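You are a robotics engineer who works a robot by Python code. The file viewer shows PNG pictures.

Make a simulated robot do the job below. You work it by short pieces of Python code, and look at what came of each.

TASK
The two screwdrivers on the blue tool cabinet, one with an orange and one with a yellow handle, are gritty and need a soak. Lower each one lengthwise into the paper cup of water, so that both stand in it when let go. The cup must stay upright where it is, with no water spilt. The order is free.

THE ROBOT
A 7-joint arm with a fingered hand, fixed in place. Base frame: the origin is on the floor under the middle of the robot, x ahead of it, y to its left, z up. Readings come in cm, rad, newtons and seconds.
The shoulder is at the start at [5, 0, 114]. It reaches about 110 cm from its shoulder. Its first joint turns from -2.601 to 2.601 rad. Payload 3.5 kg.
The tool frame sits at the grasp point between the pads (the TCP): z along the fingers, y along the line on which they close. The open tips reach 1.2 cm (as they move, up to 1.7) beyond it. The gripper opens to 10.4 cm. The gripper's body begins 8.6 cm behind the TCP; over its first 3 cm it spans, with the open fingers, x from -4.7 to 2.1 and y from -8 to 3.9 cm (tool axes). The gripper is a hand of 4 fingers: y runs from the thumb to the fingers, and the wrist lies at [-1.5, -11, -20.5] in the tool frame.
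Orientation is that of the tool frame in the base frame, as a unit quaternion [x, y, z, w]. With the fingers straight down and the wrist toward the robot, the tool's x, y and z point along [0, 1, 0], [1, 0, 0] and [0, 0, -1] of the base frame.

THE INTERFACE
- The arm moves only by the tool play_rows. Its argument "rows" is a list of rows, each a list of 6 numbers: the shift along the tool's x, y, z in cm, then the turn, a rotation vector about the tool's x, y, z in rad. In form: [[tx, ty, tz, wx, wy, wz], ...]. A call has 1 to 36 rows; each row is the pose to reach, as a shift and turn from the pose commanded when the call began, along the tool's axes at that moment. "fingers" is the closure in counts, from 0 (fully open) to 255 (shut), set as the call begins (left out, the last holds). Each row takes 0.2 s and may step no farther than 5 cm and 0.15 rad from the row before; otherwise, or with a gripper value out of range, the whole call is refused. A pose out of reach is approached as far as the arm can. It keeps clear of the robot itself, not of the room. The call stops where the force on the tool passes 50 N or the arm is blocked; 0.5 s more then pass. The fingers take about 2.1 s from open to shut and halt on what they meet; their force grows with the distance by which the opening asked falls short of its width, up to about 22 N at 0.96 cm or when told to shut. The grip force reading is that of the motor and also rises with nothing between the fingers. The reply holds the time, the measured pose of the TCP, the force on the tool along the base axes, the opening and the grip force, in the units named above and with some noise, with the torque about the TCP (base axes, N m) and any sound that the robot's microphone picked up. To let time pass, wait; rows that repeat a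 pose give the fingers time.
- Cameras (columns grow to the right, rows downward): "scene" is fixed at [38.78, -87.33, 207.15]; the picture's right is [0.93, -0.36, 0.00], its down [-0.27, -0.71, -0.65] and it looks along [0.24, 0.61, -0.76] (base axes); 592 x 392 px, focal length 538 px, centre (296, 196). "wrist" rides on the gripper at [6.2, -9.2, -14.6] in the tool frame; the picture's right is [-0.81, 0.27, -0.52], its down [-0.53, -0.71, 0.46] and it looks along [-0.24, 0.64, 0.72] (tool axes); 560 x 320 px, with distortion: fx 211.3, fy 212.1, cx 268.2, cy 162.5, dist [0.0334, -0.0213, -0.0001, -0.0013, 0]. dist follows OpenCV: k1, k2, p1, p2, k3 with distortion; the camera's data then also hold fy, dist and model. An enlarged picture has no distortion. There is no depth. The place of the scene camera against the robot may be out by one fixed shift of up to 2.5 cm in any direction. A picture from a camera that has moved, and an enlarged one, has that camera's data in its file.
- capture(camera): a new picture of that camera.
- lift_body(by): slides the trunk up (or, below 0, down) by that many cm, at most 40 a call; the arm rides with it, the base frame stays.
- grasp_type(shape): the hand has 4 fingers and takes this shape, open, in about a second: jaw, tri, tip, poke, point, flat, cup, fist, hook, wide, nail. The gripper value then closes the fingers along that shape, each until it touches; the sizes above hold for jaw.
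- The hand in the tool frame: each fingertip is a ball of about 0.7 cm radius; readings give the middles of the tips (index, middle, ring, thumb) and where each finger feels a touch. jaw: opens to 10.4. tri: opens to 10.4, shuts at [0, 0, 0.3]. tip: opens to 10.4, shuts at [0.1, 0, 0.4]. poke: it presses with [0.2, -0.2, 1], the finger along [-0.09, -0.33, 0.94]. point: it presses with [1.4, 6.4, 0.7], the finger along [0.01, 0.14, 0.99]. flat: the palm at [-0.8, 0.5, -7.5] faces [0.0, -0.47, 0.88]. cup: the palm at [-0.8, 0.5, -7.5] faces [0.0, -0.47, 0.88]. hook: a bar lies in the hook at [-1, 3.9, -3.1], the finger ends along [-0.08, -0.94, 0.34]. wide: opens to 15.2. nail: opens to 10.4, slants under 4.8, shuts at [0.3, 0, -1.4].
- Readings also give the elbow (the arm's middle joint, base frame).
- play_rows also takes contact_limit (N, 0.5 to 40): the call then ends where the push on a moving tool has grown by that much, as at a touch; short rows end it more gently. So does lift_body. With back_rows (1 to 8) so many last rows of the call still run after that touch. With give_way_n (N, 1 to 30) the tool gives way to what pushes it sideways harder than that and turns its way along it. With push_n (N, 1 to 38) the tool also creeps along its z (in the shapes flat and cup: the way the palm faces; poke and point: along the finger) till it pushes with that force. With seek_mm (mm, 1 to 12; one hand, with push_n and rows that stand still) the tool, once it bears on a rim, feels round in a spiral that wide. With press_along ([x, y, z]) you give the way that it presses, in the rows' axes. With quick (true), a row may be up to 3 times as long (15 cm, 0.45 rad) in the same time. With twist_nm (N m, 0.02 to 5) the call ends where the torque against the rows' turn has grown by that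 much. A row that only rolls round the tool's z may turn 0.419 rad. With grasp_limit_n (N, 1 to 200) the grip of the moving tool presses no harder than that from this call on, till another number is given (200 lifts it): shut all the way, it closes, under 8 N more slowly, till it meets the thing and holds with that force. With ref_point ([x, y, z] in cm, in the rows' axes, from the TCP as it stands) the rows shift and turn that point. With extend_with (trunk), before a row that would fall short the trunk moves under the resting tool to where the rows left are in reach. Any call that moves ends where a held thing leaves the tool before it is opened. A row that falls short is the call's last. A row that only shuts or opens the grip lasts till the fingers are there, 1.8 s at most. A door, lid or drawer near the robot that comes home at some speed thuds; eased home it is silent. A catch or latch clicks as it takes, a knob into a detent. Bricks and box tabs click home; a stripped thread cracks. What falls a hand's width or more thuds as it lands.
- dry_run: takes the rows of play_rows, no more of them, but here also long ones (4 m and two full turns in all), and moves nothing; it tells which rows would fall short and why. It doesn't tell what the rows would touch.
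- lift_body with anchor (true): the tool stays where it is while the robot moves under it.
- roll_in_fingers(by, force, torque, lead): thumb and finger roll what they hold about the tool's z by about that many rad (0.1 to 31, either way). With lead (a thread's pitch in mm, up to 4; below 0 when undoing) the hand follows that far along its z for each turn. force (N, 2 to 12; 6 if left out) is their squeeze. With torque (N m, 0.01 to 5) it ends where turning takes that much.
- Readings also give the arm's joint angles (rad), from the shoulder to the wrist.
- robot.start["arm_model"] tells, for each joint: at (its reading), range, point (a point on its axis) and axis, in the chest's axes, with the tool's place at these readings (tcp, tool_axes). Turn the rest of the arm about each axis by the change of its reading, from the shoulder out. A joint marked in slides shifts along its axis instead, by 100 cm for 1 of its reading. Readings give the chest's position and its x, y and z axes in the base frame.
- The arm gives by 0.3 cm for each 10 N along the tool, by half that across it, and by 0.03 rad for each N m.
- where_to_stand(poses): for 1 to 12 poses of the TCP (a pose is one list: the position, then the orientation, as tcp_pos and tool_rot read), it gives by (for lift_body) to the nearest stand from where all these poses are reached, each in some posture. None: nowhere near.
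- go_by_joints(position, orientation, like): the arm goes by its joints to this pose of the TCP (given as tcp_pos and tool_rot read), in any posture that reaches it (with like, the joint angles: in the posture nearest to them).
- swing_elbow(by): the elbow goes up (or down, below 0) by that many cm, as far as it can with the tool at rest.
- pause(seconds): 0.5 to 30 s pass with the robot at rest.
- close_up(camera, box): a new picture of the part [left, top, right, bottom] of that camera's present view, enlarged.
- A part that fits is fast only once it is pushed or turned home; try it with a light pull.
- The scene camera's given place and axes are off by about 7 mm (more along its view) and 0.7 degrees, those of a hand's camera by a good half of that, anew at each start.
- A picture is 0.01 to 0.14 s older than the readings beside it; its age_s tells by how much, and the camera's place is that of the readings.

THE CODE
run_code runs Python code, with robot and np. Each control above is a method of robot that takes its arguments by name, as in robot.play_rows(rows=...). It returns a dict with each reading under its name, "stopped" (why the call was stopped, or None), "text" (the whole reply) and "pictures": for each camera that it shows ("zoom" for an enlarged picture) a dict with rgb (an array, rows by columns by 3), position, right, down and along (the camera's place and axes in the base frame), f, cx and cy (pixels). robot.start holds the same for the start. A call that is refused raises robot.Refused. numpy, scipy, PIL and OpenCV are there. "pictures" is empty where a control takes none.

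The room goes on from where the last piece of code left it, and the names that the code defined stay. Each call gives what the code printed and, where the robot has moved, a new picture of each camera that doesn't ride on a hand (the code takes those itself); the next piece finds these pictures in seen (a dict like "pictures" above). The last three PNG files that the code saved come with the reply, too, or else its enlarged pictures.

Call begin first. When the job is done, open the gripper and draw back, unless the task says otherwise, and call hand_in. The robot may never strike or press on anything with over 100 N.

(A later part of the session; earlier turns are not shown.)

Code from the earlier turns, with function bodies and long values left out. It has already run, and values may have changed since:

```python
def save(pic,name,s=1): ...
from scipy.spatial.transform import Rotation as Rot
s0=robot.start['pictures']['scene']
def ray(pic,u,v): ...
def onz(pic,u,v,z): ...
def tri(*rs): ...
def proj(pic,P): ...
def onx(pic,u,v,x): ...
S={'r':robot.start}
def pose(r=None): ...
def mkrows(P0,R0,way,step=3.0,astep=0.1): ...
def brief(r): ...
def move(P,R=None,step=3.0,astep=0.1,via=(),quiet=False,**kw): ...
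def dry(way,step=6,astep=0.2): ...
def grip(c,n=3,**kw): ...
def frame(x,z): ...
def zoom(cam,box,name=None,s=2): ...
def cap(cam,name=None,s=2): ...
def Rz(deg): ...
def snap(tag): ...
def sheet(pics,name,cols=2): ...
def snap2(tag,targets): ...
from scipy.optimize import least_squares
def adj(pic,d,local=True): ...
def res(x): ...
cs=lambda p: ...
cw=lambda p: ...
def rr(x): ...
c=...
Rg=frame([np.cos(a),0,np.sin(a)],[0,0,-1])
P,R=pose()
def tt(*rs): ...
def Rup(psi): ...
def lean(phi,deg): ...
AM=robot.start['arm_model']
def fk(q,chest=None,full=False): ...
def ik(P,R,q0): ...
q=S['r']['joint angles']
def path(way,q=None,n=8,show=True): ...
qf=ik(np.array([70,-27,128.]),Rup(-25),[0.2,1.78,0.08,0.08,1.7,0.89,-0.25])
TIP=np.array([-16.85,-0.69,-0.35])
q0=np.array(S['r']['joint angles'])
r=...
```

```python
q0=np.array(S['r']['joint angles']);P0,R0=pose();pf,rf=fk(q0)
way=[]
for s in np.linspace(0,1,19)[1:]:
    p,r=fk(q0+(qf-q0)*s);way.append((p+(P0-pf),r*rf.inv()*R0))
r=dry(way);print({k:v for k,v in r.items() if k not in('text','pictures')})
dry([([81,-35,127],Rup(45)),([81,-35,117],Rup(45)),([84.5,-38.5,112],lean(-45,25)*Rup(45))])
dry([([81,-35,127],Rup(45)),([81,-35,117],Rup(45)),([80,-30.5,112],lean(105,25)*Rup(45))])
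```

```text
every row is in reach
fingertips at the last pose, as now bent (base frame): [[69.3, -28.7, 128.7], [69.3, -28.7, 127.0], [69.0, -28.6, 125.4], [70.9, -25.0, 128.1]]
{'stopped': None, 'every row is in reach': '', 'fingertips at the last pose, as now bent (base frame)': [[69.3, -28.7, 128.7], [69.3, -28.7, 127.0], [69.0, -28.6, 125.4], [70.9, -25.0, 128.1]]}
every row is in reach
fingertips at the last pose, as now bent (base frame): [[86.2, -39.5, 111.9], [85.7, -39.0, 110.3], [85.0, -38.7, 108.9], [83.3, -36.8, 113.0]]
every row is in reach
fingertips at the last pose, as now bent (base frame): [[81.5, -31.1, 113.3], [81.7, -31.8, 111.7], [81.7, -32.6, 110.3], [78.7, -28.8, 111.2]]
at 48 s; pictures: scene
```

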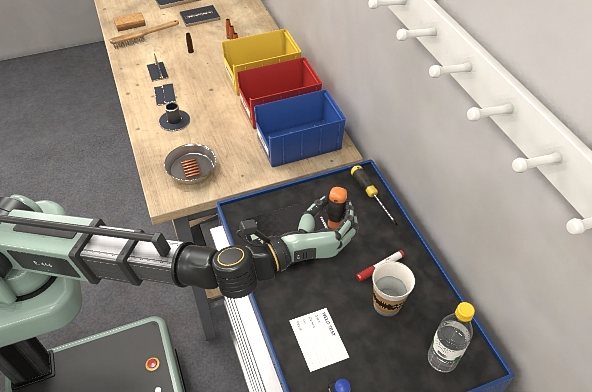

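```python
way=[]
for s in np.linspace(0,1,31)[1:]:
    p,r=fk(q0+(qf-q0)*s);way.append((p+(P0-pf),r*rf.inv()*R0))
r=move(way[-1][0],way[-1][1],via=way[:-1],step=4,astep=0.14)
b1=zoom('wrist',[190,130,400,320],'a1.png')
P,R=pose();c=proj(cs(s0),P+R.apply([-7,0,0]))
b2=zoom('scene',[c[0]-68,c[1]-48,c[0]+68,c[1]+42],'a2.png')
```

```text
{'t': 55.1, 'stopped': None, 'tcp_pos': [69.76, -26.86, 128.17], 'tool_rot': [0.69, -0.152, 0.691, 0.152], 'ft_force': [-0.8, 0.1, -0.6], 'moment': [-0.01, 0.02, 0.0], 'finger_gap': 2.61, 'grasp_force': 15.7, 'joint angles': [0.159, 1.812, 0.065, 0.065, 1.751, 0.944, -0.3]}
    fingertips: [[0.52, 1.86, 0.41], [-1.08, 1.9, 0.35], [-2.68, 1.79, 0.15], [0.01, -2.23, 0.28]] | touch: [[0.57, 1.53, 0.33], [-1.11, 1.41, 0.35], [-2.72, 1.33, 0.02], [-0.04, -1.83, 0.24]] | joints allow a turn about the tool's z of: [1.222, -4.189]
at 55 s; pictures: scene, a1.png, a2.png
```

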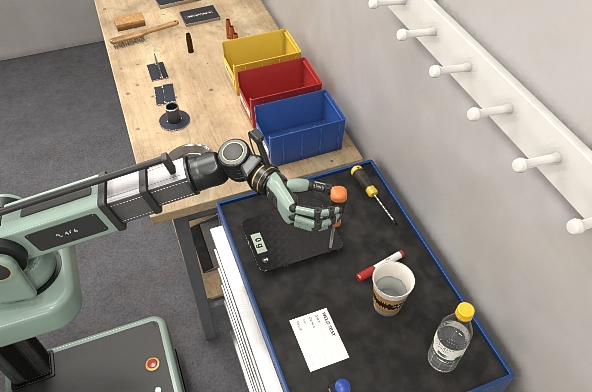

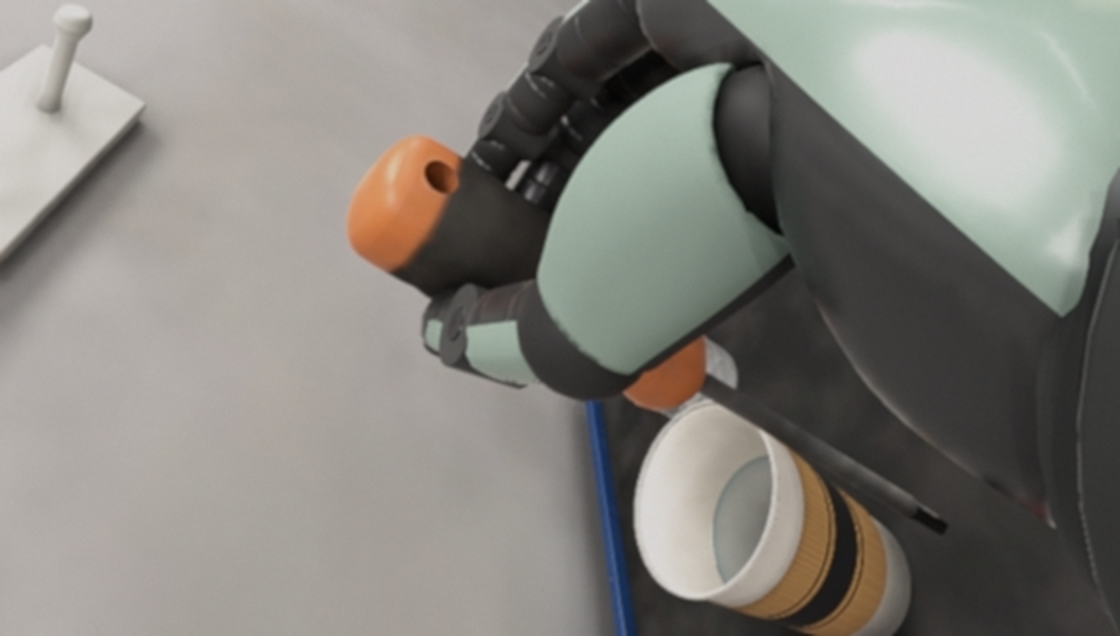

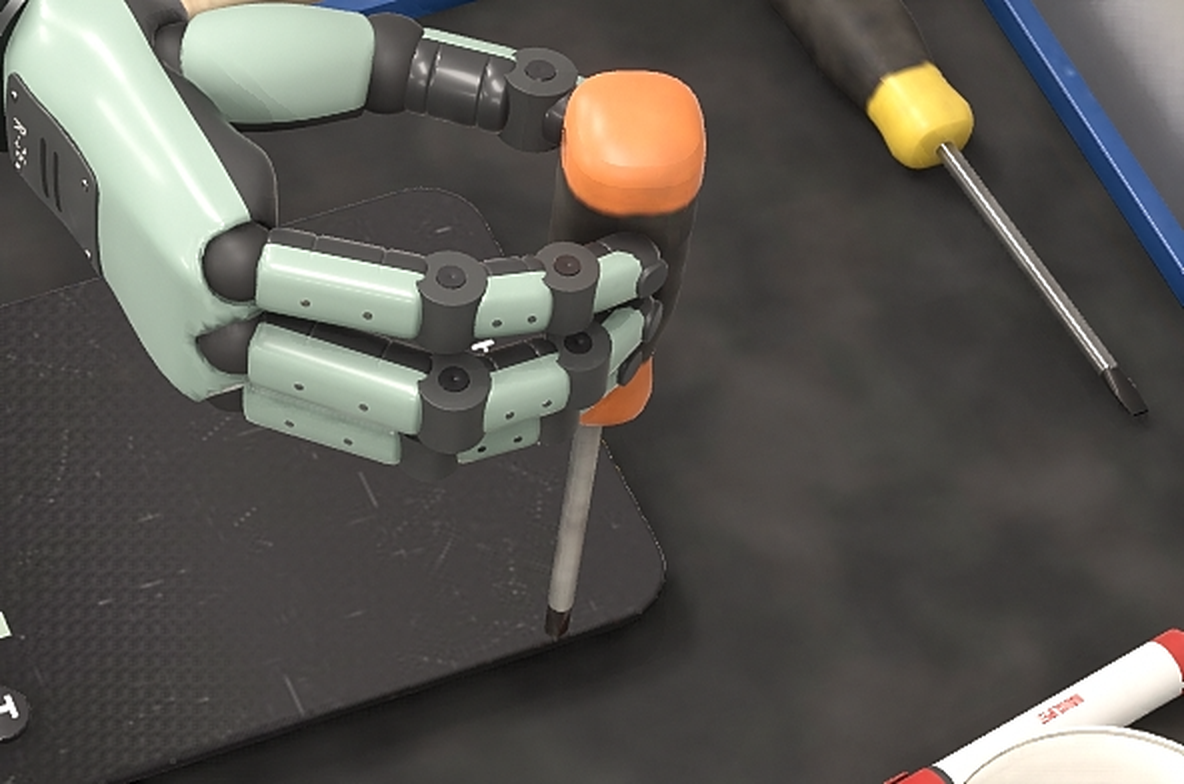

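```python
print('tip',tt(ray(cw(b1),947/2,528/2),ray(cs(b2),556/2,640/2)))
print('butt',tt(ray(cw(b1),372/2,190/2),ray(cs(b2),636/2,118/2)))
GR=np.array([0,-0.16,0.05])  # axis point at the grasp
def sdpose(tip,phi,deg,psi):
    ax=GR-TIP;ax=ax/np.linalg.norm(ax)
    Rc,_=Rot.align_vectors([[1,0,0]],[ax])
    R=lean(phi,deg)*Rup(psi)*Rc
    return np.array(tip,float)-R.apply(TIP),R
C=np.array([80.96,-35.07,0])
def look(n1='a1.png',n2='a2.png'):
    b1=zoom('wrist',[215,150,425,320],n1);b2=zoom('scene',[330,215,480,325],n2)
    P,R=pose();T=P+R.apply(TIP);print('tip by arm',T,'rel cup',T-C,'px wrist',proj(cw(b1),T)*2,'scene',proj(cs(b2),T)*2)
    return b1,b2
P,R=sdpose(C+[0,0,111],0,0,-25);move(P,R,step=1.2,astep=0.05)
P,R=sdpose(C+[0,0,109],0,0,-25);move(P,R,step=0.7)
b1,b2=look()
```

```text
tip (array([-17.271,  -0.791,  -0.458]), array([ 69.7  , -25.955, 110.899]), array([0.06, 0.06]))
butt (array([ 2.938, -0.371,  0.382]), array([ 70.258, -26.683, 131.108]), array([0.01, 0.01]))
{'t': 58.0, 'stopped': None, 'tcp_pos': [80.92, -35.13, 127.93], 'tool_rot': [0.685, -0.138, 0.696, 0.166], 'ft_force': [-0.9, 0.1, -1.2], 'moment': [0.01, 0.02, 0.0], 'finger_gap': 2.61, 'grasp_force': 16.5, 'joint angles': [0.26, 1.751, 0.126, 0.126, 1.686, 0.826, -0.225]}
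    fingertips: [[0.52, 1.86, 0.41], [-1.08, 1.9, 0.35], [-2.68, 1.79, 0.15], [0.01, -2.23, 0.28]] | touch: [[0.52, 1.53, 0.29], [-1.1, 1.41, 0.29], [-2.75, 1.29, 0.02], [0.02, -1.85, 0.28]] | joints allow a turn about the tool's z of: [1.222, -4.189]
{'t': 59.3, 'stopped': None, 'tcp_pos': [80.75, -35.16, 125.79], 'tool_rot': [0.685, -0.142, 0.695, 0.168], 'ft_force': [0.9, 0.4, -0.6], 'moment': [0.01, 0.0, 0.01], 'finger_gap': 2.61, 'grasp_force': 16.1, 'joint angles': [0.26, 1.717, 0.124, 0.124, 1.655, 0.831, -0.178]}
    fingertips: [[0.52, 1.86, 0.41], [-1.08, 1.9, 0.35], [-2.68, 1.79, 0.15], [0.01, -2.23, 0.28]] | touch: [[0.55, 1.51, 0.28], [-1.13, 1.42, 0.34], [-2.73, 1.27, 0.0], [-0.03, -1.75, 0.34]] | joints allow a turn about the tool's z of: [1.222, -4.189]
tip by arm [ 80.825 -35.044 108.923] rel cup [ -0.135   0.026 108.923] px wrist [891.162 508.531] scene [514.609 425.679]
at 59 s; pictures: scene, a1.png, a2.png
```

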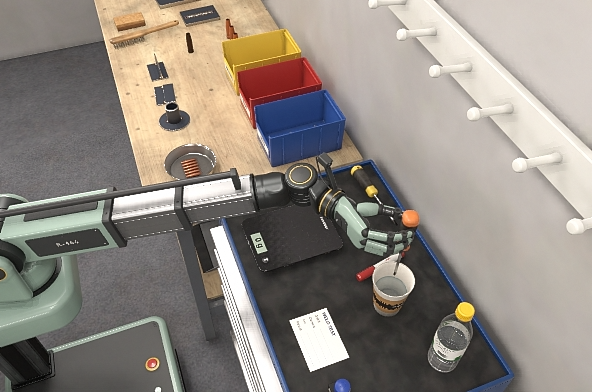

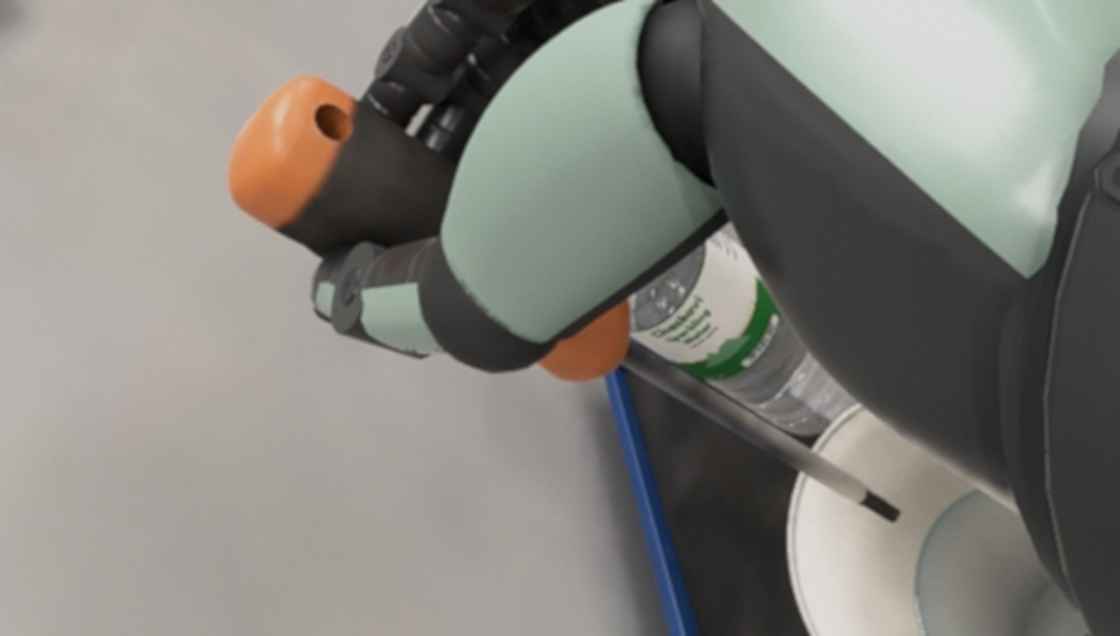

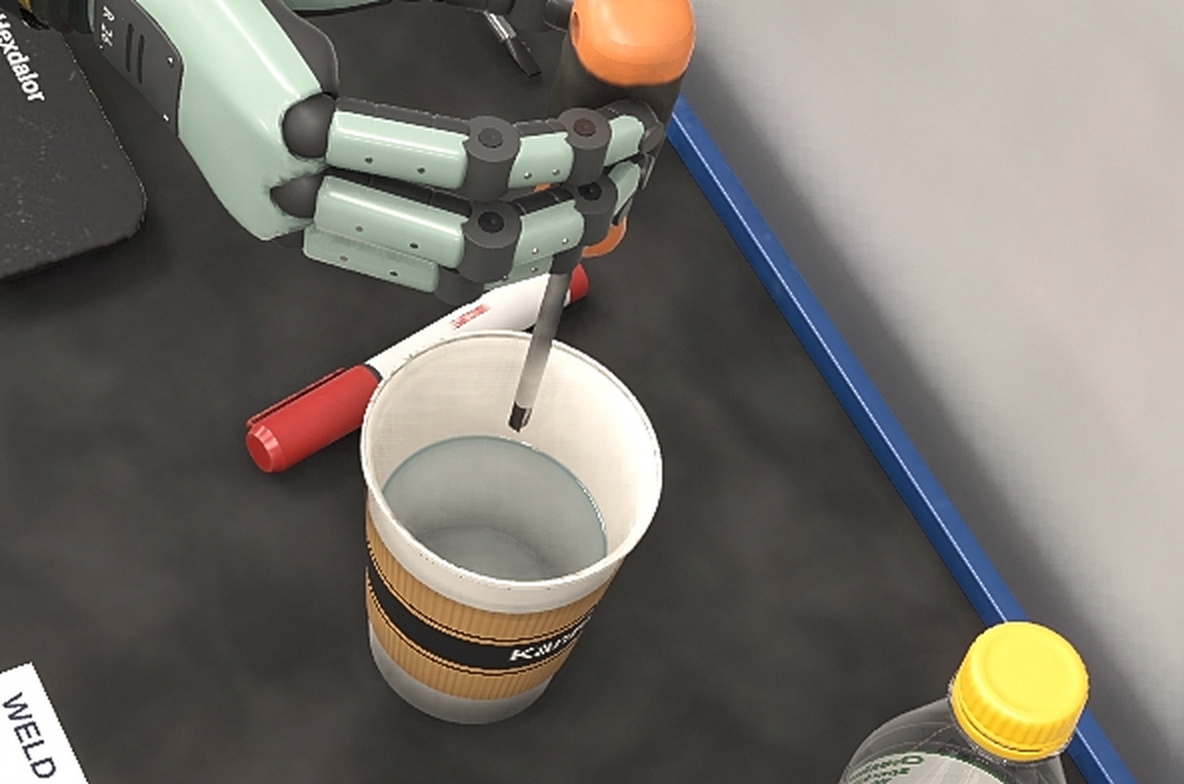

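```python
print('tip',tt(ray(cw(b1),898/2,516/2),ray(cs(b2),515/2,430/2)))
TIP=np.array([-17.05,-0.75,-0.4])
def dirv(phi): return np.array([np.cos(np.radians(phi)),np.sin(np.radians(phi)),0])
PH1=-115
wp=[sdpose(C+[0,0,104]-0.3*dirv(PH1),PH1,6,-25),sdpose(C+[0,0,98.6]-1.6*dirv(PH1),PH1,15,-25)]
move(*wp[-1],via=wp[:-1],step=0.6,astep=0.025,contact_limit=3)
b1,b2=look()
```

```text
tip (array([-17.179,  -0.758,  -0.3  ]), array([ 80.901, -35.017, 108.593]), array([0.01, 0.01]))
{'t': 64.3, 'stopped': None, 'tcp_pos': [79.69, -37.96, 115.04], 'tool_rot': [0.66, -0.23, 0.711, 0.074], 'ft_force': [-0.7, -0.6, -1.2], 'moment': [-0.01, 0.01, 0.02], 'finger_gap': 2.58, 'grasp_force': 16.2, 'joint angles': [0.304, 1.597, 0.119, 0.119, 1.768, 0.78, 0.038]}
    fingertips: [[0.52, 1.86, 0.41], [-1.0, 1.89, 0.42], [-2.84, 1.89, 0.0], [0.01, -2.23, 0.28]] | touch: [[0.65, 1.5, 0.52], [-1.03, 1.37, 0.26], [-2.77, 1.33, 0.07], [0.0, -1.78, 0.27]] | joints allow a turn about the tool's z of: [1.047, -4.538]
tip by arm [ 81.637 -33.744  98.613] rel cup [ 0.677  1.326 98.613] px wrist [887.438 508.921] scene [473.946 559.62 ]
at 64 s; pictures: scene, a1.png, a2.png
```

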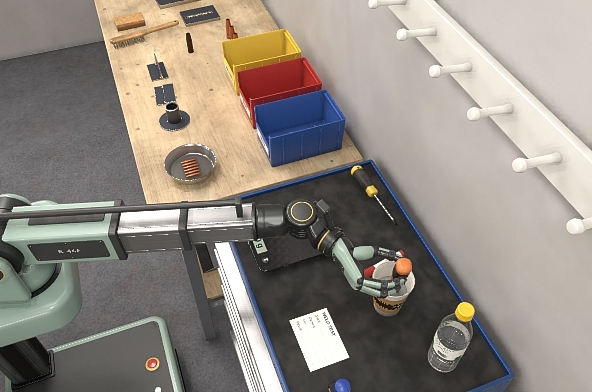

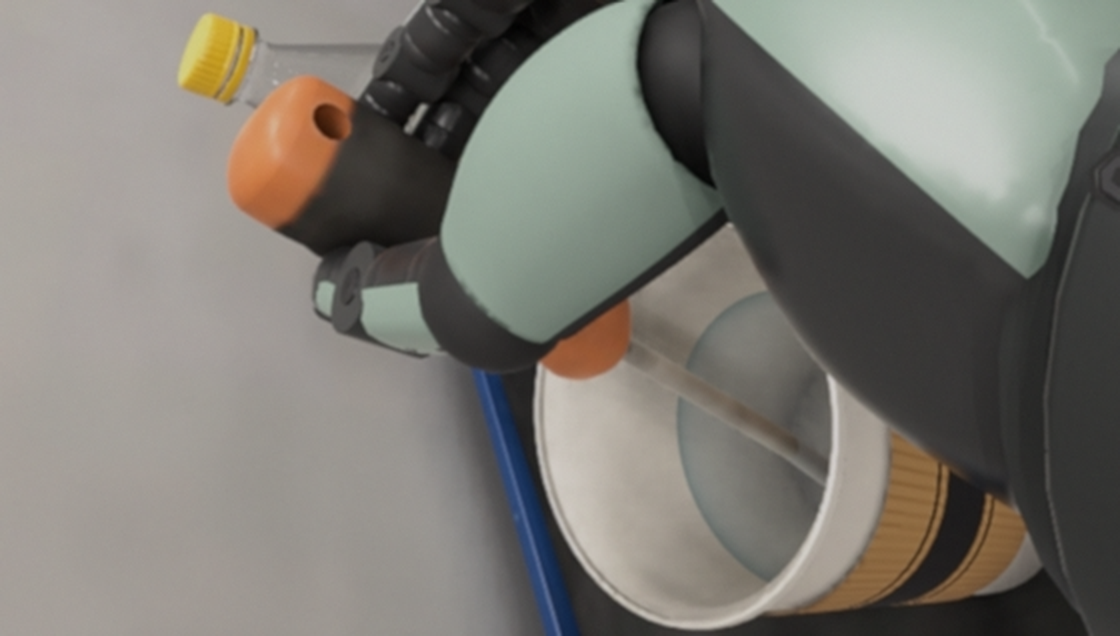

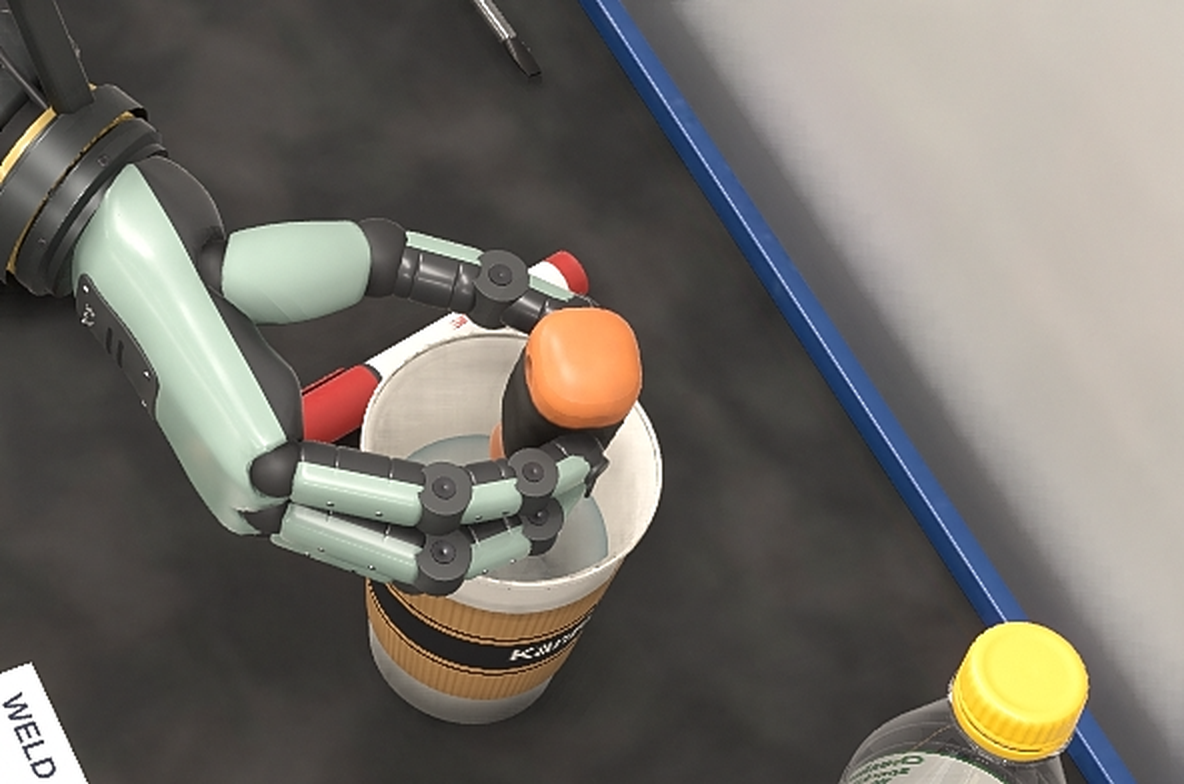

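```python
def rimdist(p): 
    return np.hypot(np.linalg.norm(p[:2]-C[:2])-4.35,p[2]-107.1)-0.17
ringpts=np.array([(-2.8,1.9,0),(-3.1,3.0,-1.5),(-3.4,3.8,-3.8),(-3.6,3.3,-6),(-3.8,2.6,-8),(-3.8,0,-9)])
def clear(P,R):
    ax=(GR-TIP)/np.linalg.norm(GR-TIP)
    return np.round([rimdist(P+R.apply(p))-0.9 for p in ringpts],1), np.round([rimdist(P+R.apply(TIP+ax*s))-r for s,r in [(10.6,1.45),(11.2,1.45),(12,1.3),(13,1.35),(14,1.55)]],2)
for z in (96.3,97):
    for d in (18,20,22,24): print(z,d,*clear(*sdpose(C+[0,0,z]-1.9*dirv(PH1),PH1,d,-25)))
P,R=sdpose(C+[0,0,98.0]-1.8*dirv(PH1),PH1,18,-25);move(P,R,step=0.4,astep=0.02,contact_limit=3)
P,R=sdpose(C+[0,0,96.0]-1.8*dirv(PH1),PH1,18,-25);move(P,R,step=0.1,contact_limit=2)
b1,b2=look()
```

```text
96.3 18 [1.1 1.  2.  2.9 4.  4.1] [1.44 1.17 1.14 1.21 1.45]
96.3 20 [1.  1.1 2.3 3.1 4.2 4.1] [1.14 0.82 0.73 0.77 1.05]
96.3 22 [1.  1.3 2.6 3.4 4.4 4.2] [0.86 0.48 0.31 0.34 0.68]
96.3 24 [1.  1.6 2.9 3.6 4.6 4.3] [ 0.62  0.17 -0.09 -0.08  0.35]
97 18 [1.8 1.6 2.3 3.1 4.2 4.3] [1.35 1.22 1.39 1.66 2.03]
97 20 [1.7 1.6 2.5 3.3 4.3 4.4] [1.01 0.84 0.98 1.26 1.67]
97 22 [1.6 1.7 2.7 3.5 4.5 4.4] [0.68 0.45 0.56 0.87 1.33]
97 24 [1.6 1.9 3.  3.7 4.6 4.5] [0.36 0.08 0.15 0.5  1.03]
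{'t': 65.5, 'stopped': None, 'tcp_pos': [79.35, -38.3, 114.1], 'tool_rot': [0.652, -0.246, 0.715, 0.059], 'ft_force': [0.1, -0.4, -1.7], 'moment': [0.02, 0.01, -0.01], 'finger_gap': 2.58, 'grasp_force': 15.8, 'joint angles': [0.311, 1.59, 0.119, 0.119, 1.798, 0.773, 0.065]}
    fingertips: [[0.52, 1.86, 0.41], [-1.0, 1.89, 0.42], [-2.84, 1.89, 0.0], [0.01, -2.23, 0.28]] | touch: [[0.6, 1.48, 0.41], [-1.02, 1.44, 0.3], [-2.75, 1.37, -0.08], [0.03, -1.66, 0.27]] | joints allow a turn about the tool's z of: [0.873, -4.712]
{'t': 69.7, 'stopped': "stopped in row 18: the force on the tool changed by as much as was asked; the commanded pose now lies on the row's line, as far along as the tool got", 'tcp_pos': [79.36, -38.38, 112.67], 'tool_rot': [0.652, -0.246, 0.714, 0.059], 'ft_force': [0.2, 0.9, -1.7], 'moment': [-0.02, 0.03, 0.02], 'finger_gap': 2.6, 'grasp_force': 16.5, 'joint angles': [0.311, 1.567, 0.119, 0.119, 1.775, 0.766, 0.096]}
    fingertips: [[0.52, 1.86, 0.41], [-1.0, 1.89, 0.42], [-2.77, 1.8, 0.01], [0.05, -2.22, 0.29]] | touch: [[0.61, 1.55, 0.45], [-0.98, 1.37, 0.28], [-2.77, 1.29, 0.11], [0.15, -1.66, 0.33]] | joints allow a turn about the tool's z of: [0.873, -4.712] | stopped in row 18: the force on the tool changed by as much as was asked; the commanded pose now lies on the row's line, as far along as the tool got
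tip by arm [ 81.722 -33.517  96.477] rel cup [ 0.762  1.553 96.477] px wrist [889.216 504.294] scene [464.57  586.875]
at 70 s; pictures: scene, a1.png, a2.png
```

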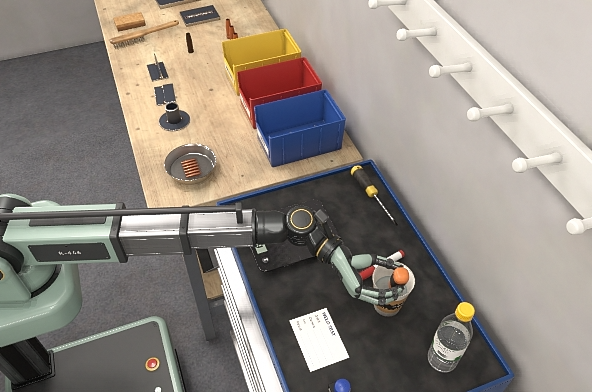

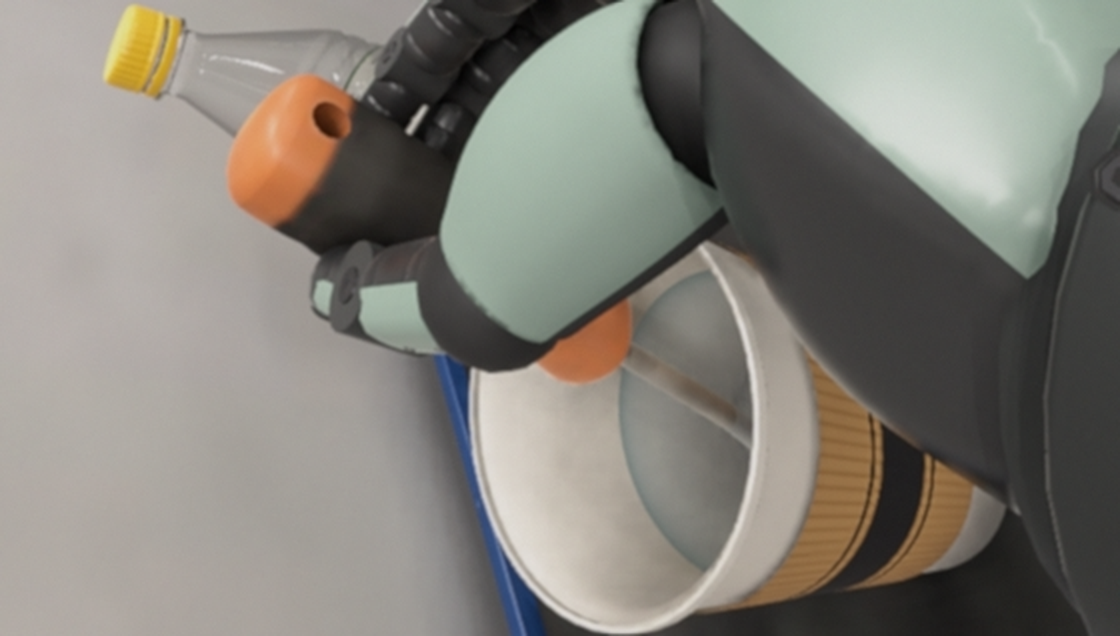

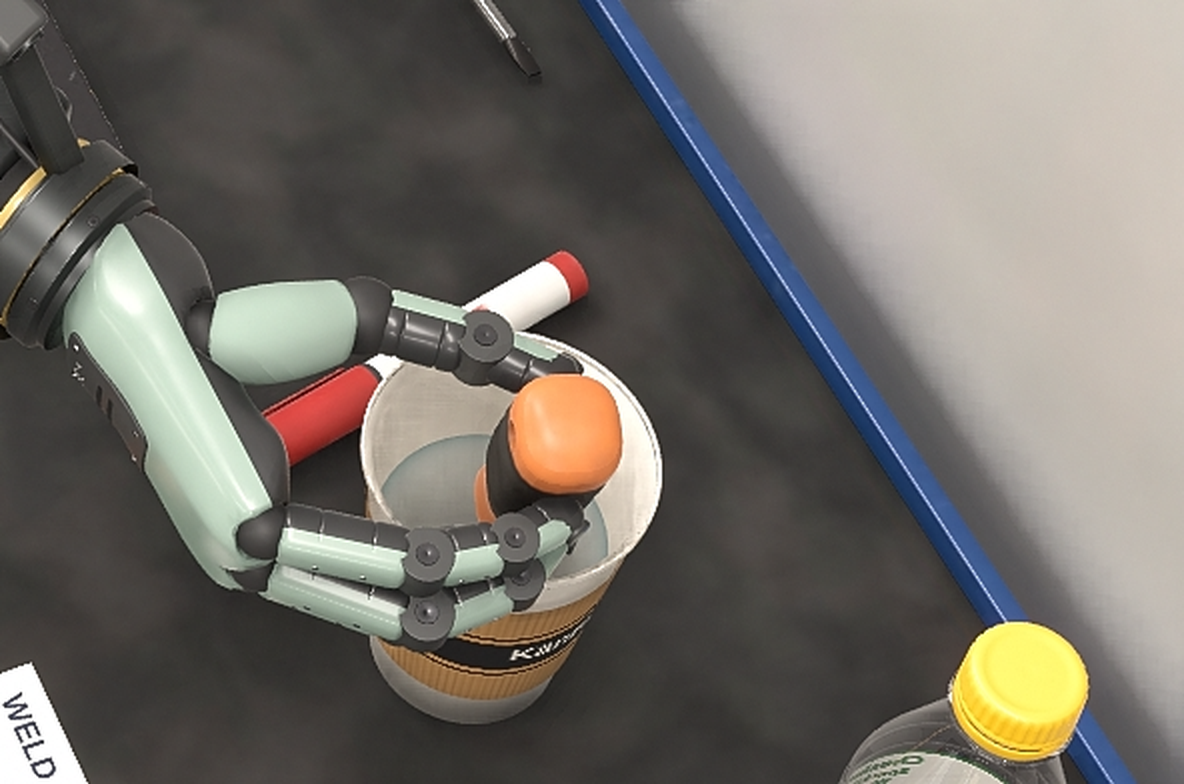

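```python
P,R=sdpose(C+[0,0,96.55]-2.0*dirv(PH1),PH1,23,-25);move(P,R,step=0.15,astep=0.008,contact_limit=2)
r=robot.pause(seconds=1);S['r']=r;brief(r)
b1,b2=look()
```

```text
{'t': 72.4, 'stopped': None, 'tcp_pos': [78.91, -39.36, 112.36], 'tool_rot': [0.641, -0.277, 0.715, 0.029], 'ft_force': [0.0, -0.2, -0.4], 'moment': [0.0, 0.03, 0.0], 'finger_gap': 2.6, 'grasp_force': 16.1, 'joint angles': [0.332, 1.578, 0.117, 0.117, 1.873, 0.749, 0.082]}
    fingertips: [[0.52, 1.86, 0.41], [-1.0, 1.89, 0.42], [-2.71, 1.86, 0.13], [0.0, -2.22, 0.36]] | touch: [[0.64, 1.52, 0.4], [-1.02, 1.4, 0.3], [-2.72, 1.37, 0.01], [0.05, -1.68, 0.31]] | joints allow a turn about the tool's z of: [0.873, -4.712]
{'t': 73.4, 'stopped': None, 'tcp_pos': [78.9, -39.38, 112.37], 'tool_rot': [0.641, -0.277, 0.715, 0.029], 'ft_force': [0.3, 0.1, -0.7], 'moment': [-0.03, 0.04, 0.02], 'finger_gap': 2.6, 'grasp_force': 16.2, 'joint angles': [0.332, 1.578, 0.117, 0.117, 1.874, 0.749, 0.082]}
    mean force: [0.21, 0.33, -0.8] | fingertips: [[0.52, 1.86, 0.41], [-1.0, 1.89, 0.42], [-2.71, 1.86, 0.13], [0.0, -2.22, 0.36]] | touch: [[0.62, 1.51, 0.46], [-1.02, 1.39, 0.29], [-2.65, 1.2, 0.04], [-0.02, -1.73, 0.23]]
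tip by arm [ 81.843 -33.224  96.722] rel cup [ 0.883  1.846 96.722] px wrist [888.491 511.913] scene [464.747 574.473]
at 73 s; pictures: scene, a1.png, a2.png
```

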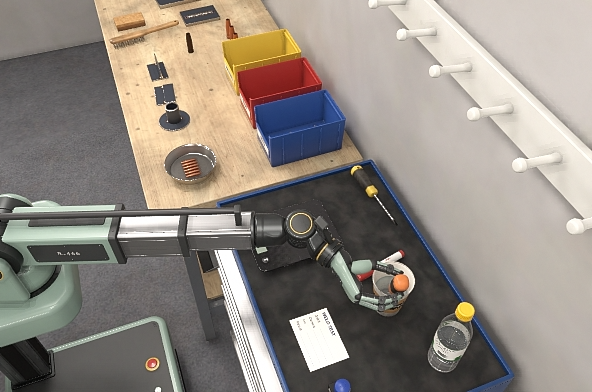

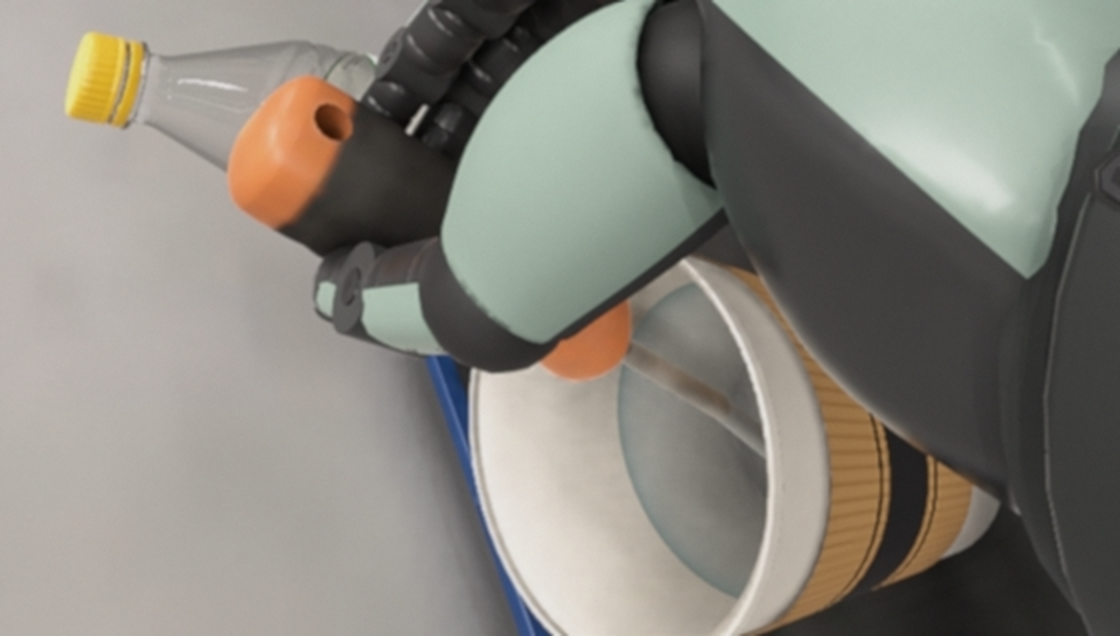

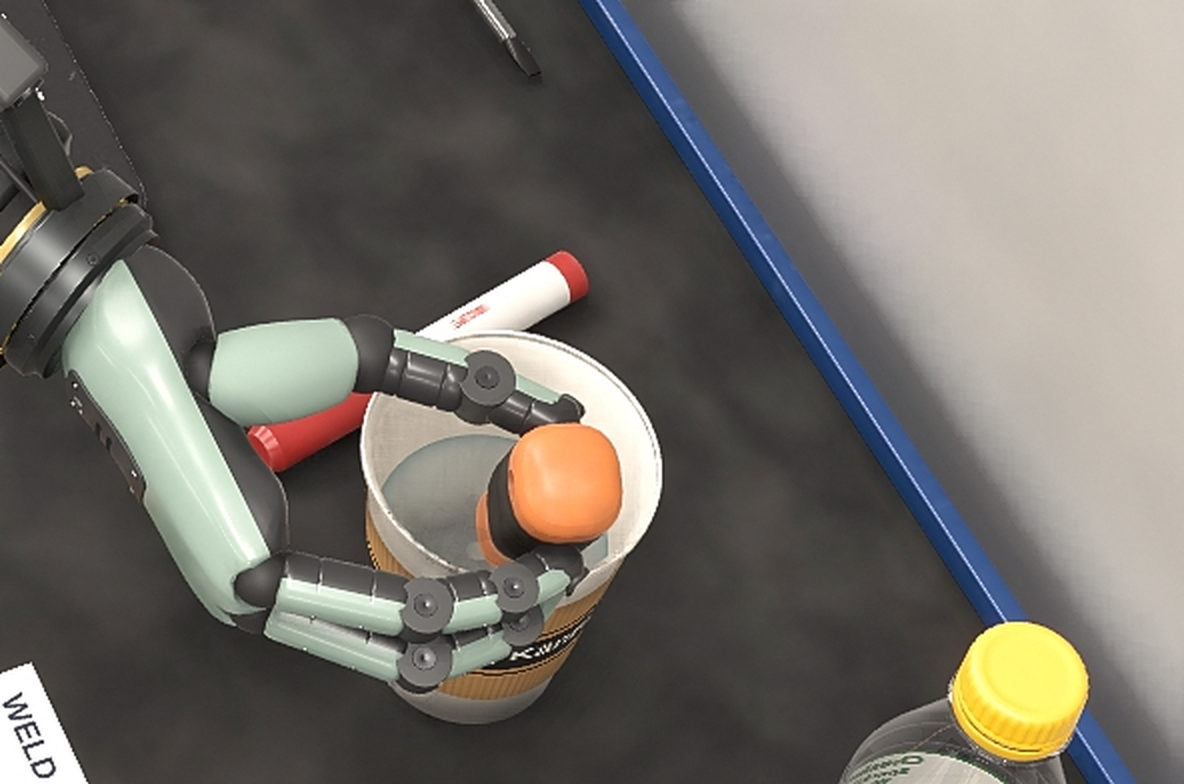

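```python
P,R=pose();move(P+[0,0,-0.15],R,step=0.08,contact_limit=1.5)
grip(178,n=3);grip(160,n=3);grip(135,n=3)
b1,b2=look()
```

```text
{'t': 74.7, 'stopped': "stopped in row 2: the force on the tool changed by as much as was asked; the commanded pose now lies on the row's line, as far along as the tool got", 'tcp_pos': [78.91, -39.31, 112.24], 'tool_rot': [0.642, -0.277, 0.714, 0.028], 'ft_force': [-0.8, -0.3, -0.4], 'moment': [-0.01, 0.0, 0.01], 'finger_gap': 2.6, 'grasp_force': 15.7, 'joint angles': [0.332, 1.576, 0.117, 0.117, 1.873, 0.749, 0.084]}
    fingertips: [[0.52, 1.86, 0.41], [-1.0, 1.89, 0.42], [-2.73, 1.87, 0.12], [0.0, -2.22, 0.36]] | touch: [[0.62, 1.48, 0.43], [-0.99, 1.34, 0.23], [-2.73, 1.24, 0.04], [-0.01, -1.69, 0.27]] | joints allow a turn about the tool's z of: [0.873, -4.712] | stopped in row 2: the force on the tool changed by as much as was asked; the commanded pose now lies on the row's line, as far along as the tool got
{'t': 76.0, 'stopped': None, 'tcp_pos': [78.9, -39.4, 112.14], 'tool_rot': [0.642, -0.277, 0.714, 0.028], 'ft_force': [0.3, -0.7, -1.3], 'moment': [0.0, 0.02, -0.03], 'finger_gap': 3.15, 'grasp_force': 0.1, 'joint angles': [0.332, 1.576, 0.119, 0.119, 1.871, 0.749, 0.086]}
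    mean force: [-0.17, 0.14, -0.36] | fingertips: [[0.6, 2.23, 0.37], [-1.12, 2.17, 0.41], [-2.59, 2.08, 0.17], [0.03, -2.54, 0.35]] | joints allow a turn about the tool's z of: [0.873, -4.712]
{'t': 77.0, 'stopped': None, 'tcp_pos': [78.9, -39.4, 112.15], 'tool_rot': [0.642, -0.277, 0.714, 0.028], 'ft_force': [0.1, -0.8, 0.0], 'moment': [0.0, 0.04, -0.02], 'finger_gap': 3.79, 'grasp_force': 0.1, 'joint angles': [0.332, 1.576, 0.119, 0.119, 1.871, 0.749, 0.086]}
    mean force: [-0.15, -0.05, 0.18] | fingertips: [[0.58, 2.62, 0.36], [-1.1, 2.75, 0.35], [-2.67, 2.72, -0.07], [-0.02, -2.8, 0.39]] | joints allow a turn about the tool's z of: [0.873, -4.712]
{'t': 78.2, 'stopped': None, 'tcp_pos': [78.9, -39.4, 112.15], 'tool_rot': [0.642, -0.277, 0.714, 0.028], 'ft_force': [-0.1, -0.7, -0.2], 'moment': [0.01, 0.0, 0.03], 'finger_gap': 4.69, 'grasp_force': 0.1, 'joint angles': [0.332, 1.576, 0.119, 0.119, 1.871, 0.749, 0.086]}
    mean force: [0.15, -0.12, 0.11] | fingertips: [[0.6, 3.14, 0.45], [-1.1, 3.07, 0.5], [-2.74, 3.19, 0.05], [0.01, -3.18, 0.33]] | joints allow a turn about the tool's z of: [0.873, -4.712]
tip by arm [ 81.797 -33.208  96.507] rel cup [ 0.837  1.862 96.507] px wrist [897.558 513.441] scene [462.433 577.891]
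at 78 s; pictures: scene, a1.png, a2.png
```

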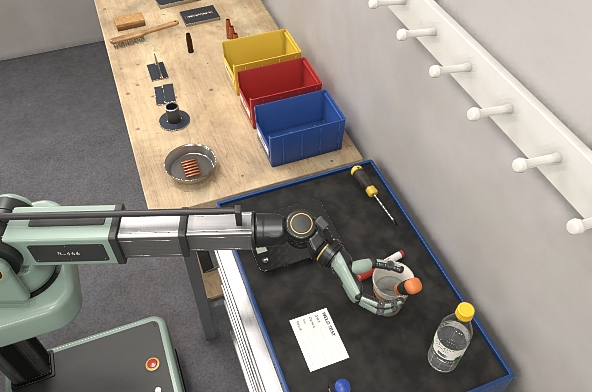

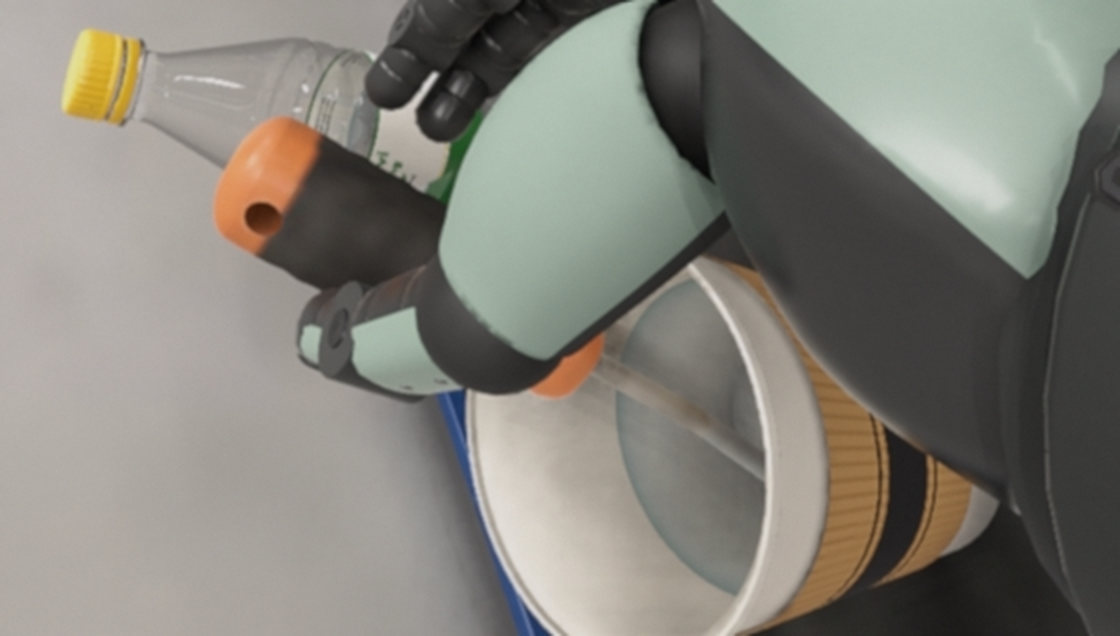

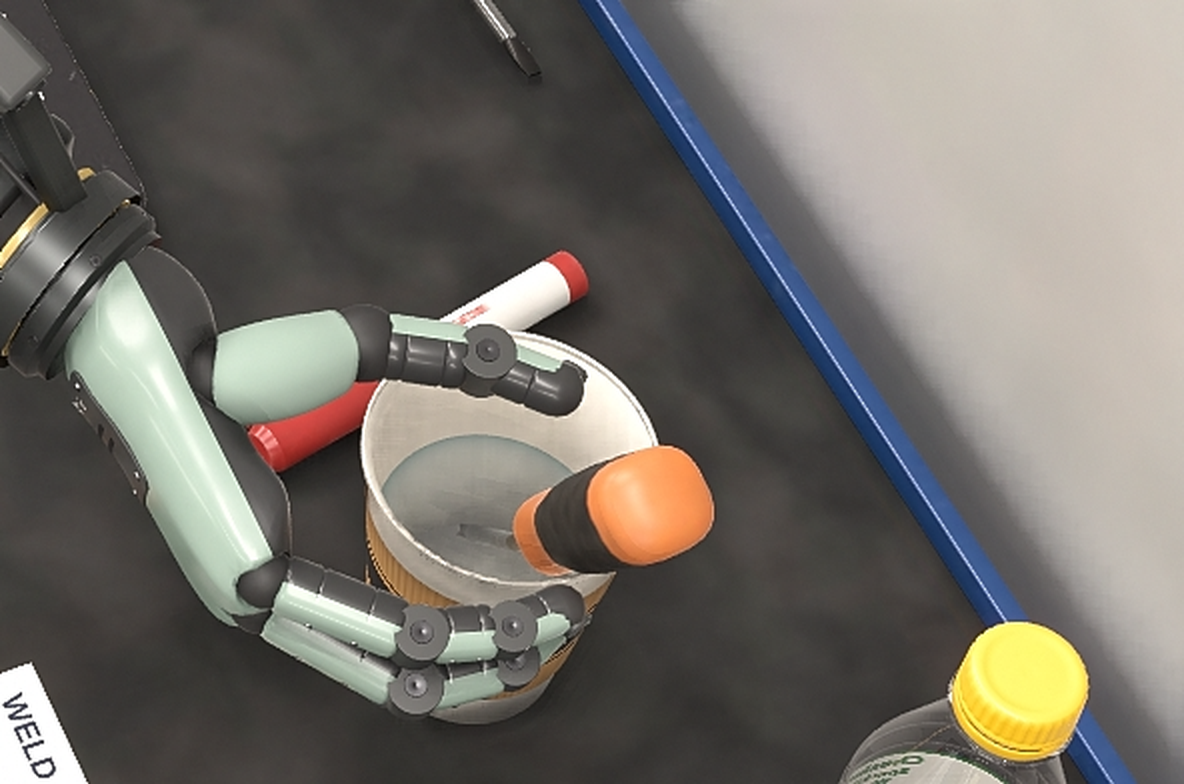

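```python
c1,c2=b1,b2
grip(105,n=2)
P,R=pose();zb=R.apply([0,0,-1])
move(P+zb*6+[0,0,3],R,via=[(P+zb*2+[0,0,0.7],R)],step=0.6,contact_limit=3)
b1=zoom('wrist',[170,130,400,320],'a1.png')
move([70,-27,128],Rup(-25),step=1.5,astep=0.05)
b2=zoom('scene',[350,250,450,330],'a2.png')
b3=zoom('wrist',[215,150,425,320],'a3.png')
```

```text
{'t': 79.2, 'stopped': None, 'tcp_pos': [78.9, -39.4, 112.15], 'tool_rot': [0.642, -0.277, 0.714, 0.028], 'ft_force': [-0.4, 0.0, -0.1], 'moment': [0.02, -0.03, 0.03], 'finger_gap': 6.01, 'grasp_force': 0.1, 'joint angles': [0.332, 1.576, 0.119, 0.119, 1.871, 0.749, 0.086]}
    mean force: [-0.03, 0.15, 0.15] | fingertips: [[0.6, 3.79, 0.38], [-1.06, 3.81, 0.37], [-2.8, 3.81, 0.0], [-0.01, -3.75, 0.35]] | joints allow a turn about the tool's z of: [0.873, -4.712]
{'t': 82.4, 'stopped': None, 'tcp_pos': [73.5, -36.68, 115.12], 'tool_rot': [0.642, -0.277, 0.714, 0.028], 'ft_force': [-0.4, -1.2, -0.7], 'moment': [-0.01, 0.0, -0.01], 'finger_gap': 6.01, 'grasp_force': 0.0, 'joint angles': [0.318, 1.625, 0.089, 0.089, 1.916, 0.777, 0.023]}
    fingertips: [[0.6, 3.79, 0.38], [-1.06, 3.81, 0.37], [-2.8, 3.81, 0.0], [-0.01, -3.75, 0.35]] | joints allow a turn about the tool's z of: [0.873, -4.712]
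{'t': 85.2, 'stopped': None, 'tcp_pos': [70.06, -26.93, 127.76], 'tool_rot': [0.692, -0.154, 0.689, 0.154], 'ft_force': [-0.5, -0.4, 0.3], 'moment': [0.0, 0.01, 0.01], 'finger_gap': 6.01, 'grasp_force': 0.1, 'joint angles': [0.161, 1.805, 0.066, 0.066, 1.747, 0.946, -0.297]}
    fingertips: [[0.6, 3.79, 0.38], [-1.06, 3.81, 0.37], [-2.8, 3.81, 0.0], [-0.01, -3.75, 0.35]] | joints allow a turn about the tool's z of: [1.222, -4.189]
at 85 s; pictures: scene, a1.png, a2.png, a3.png
```

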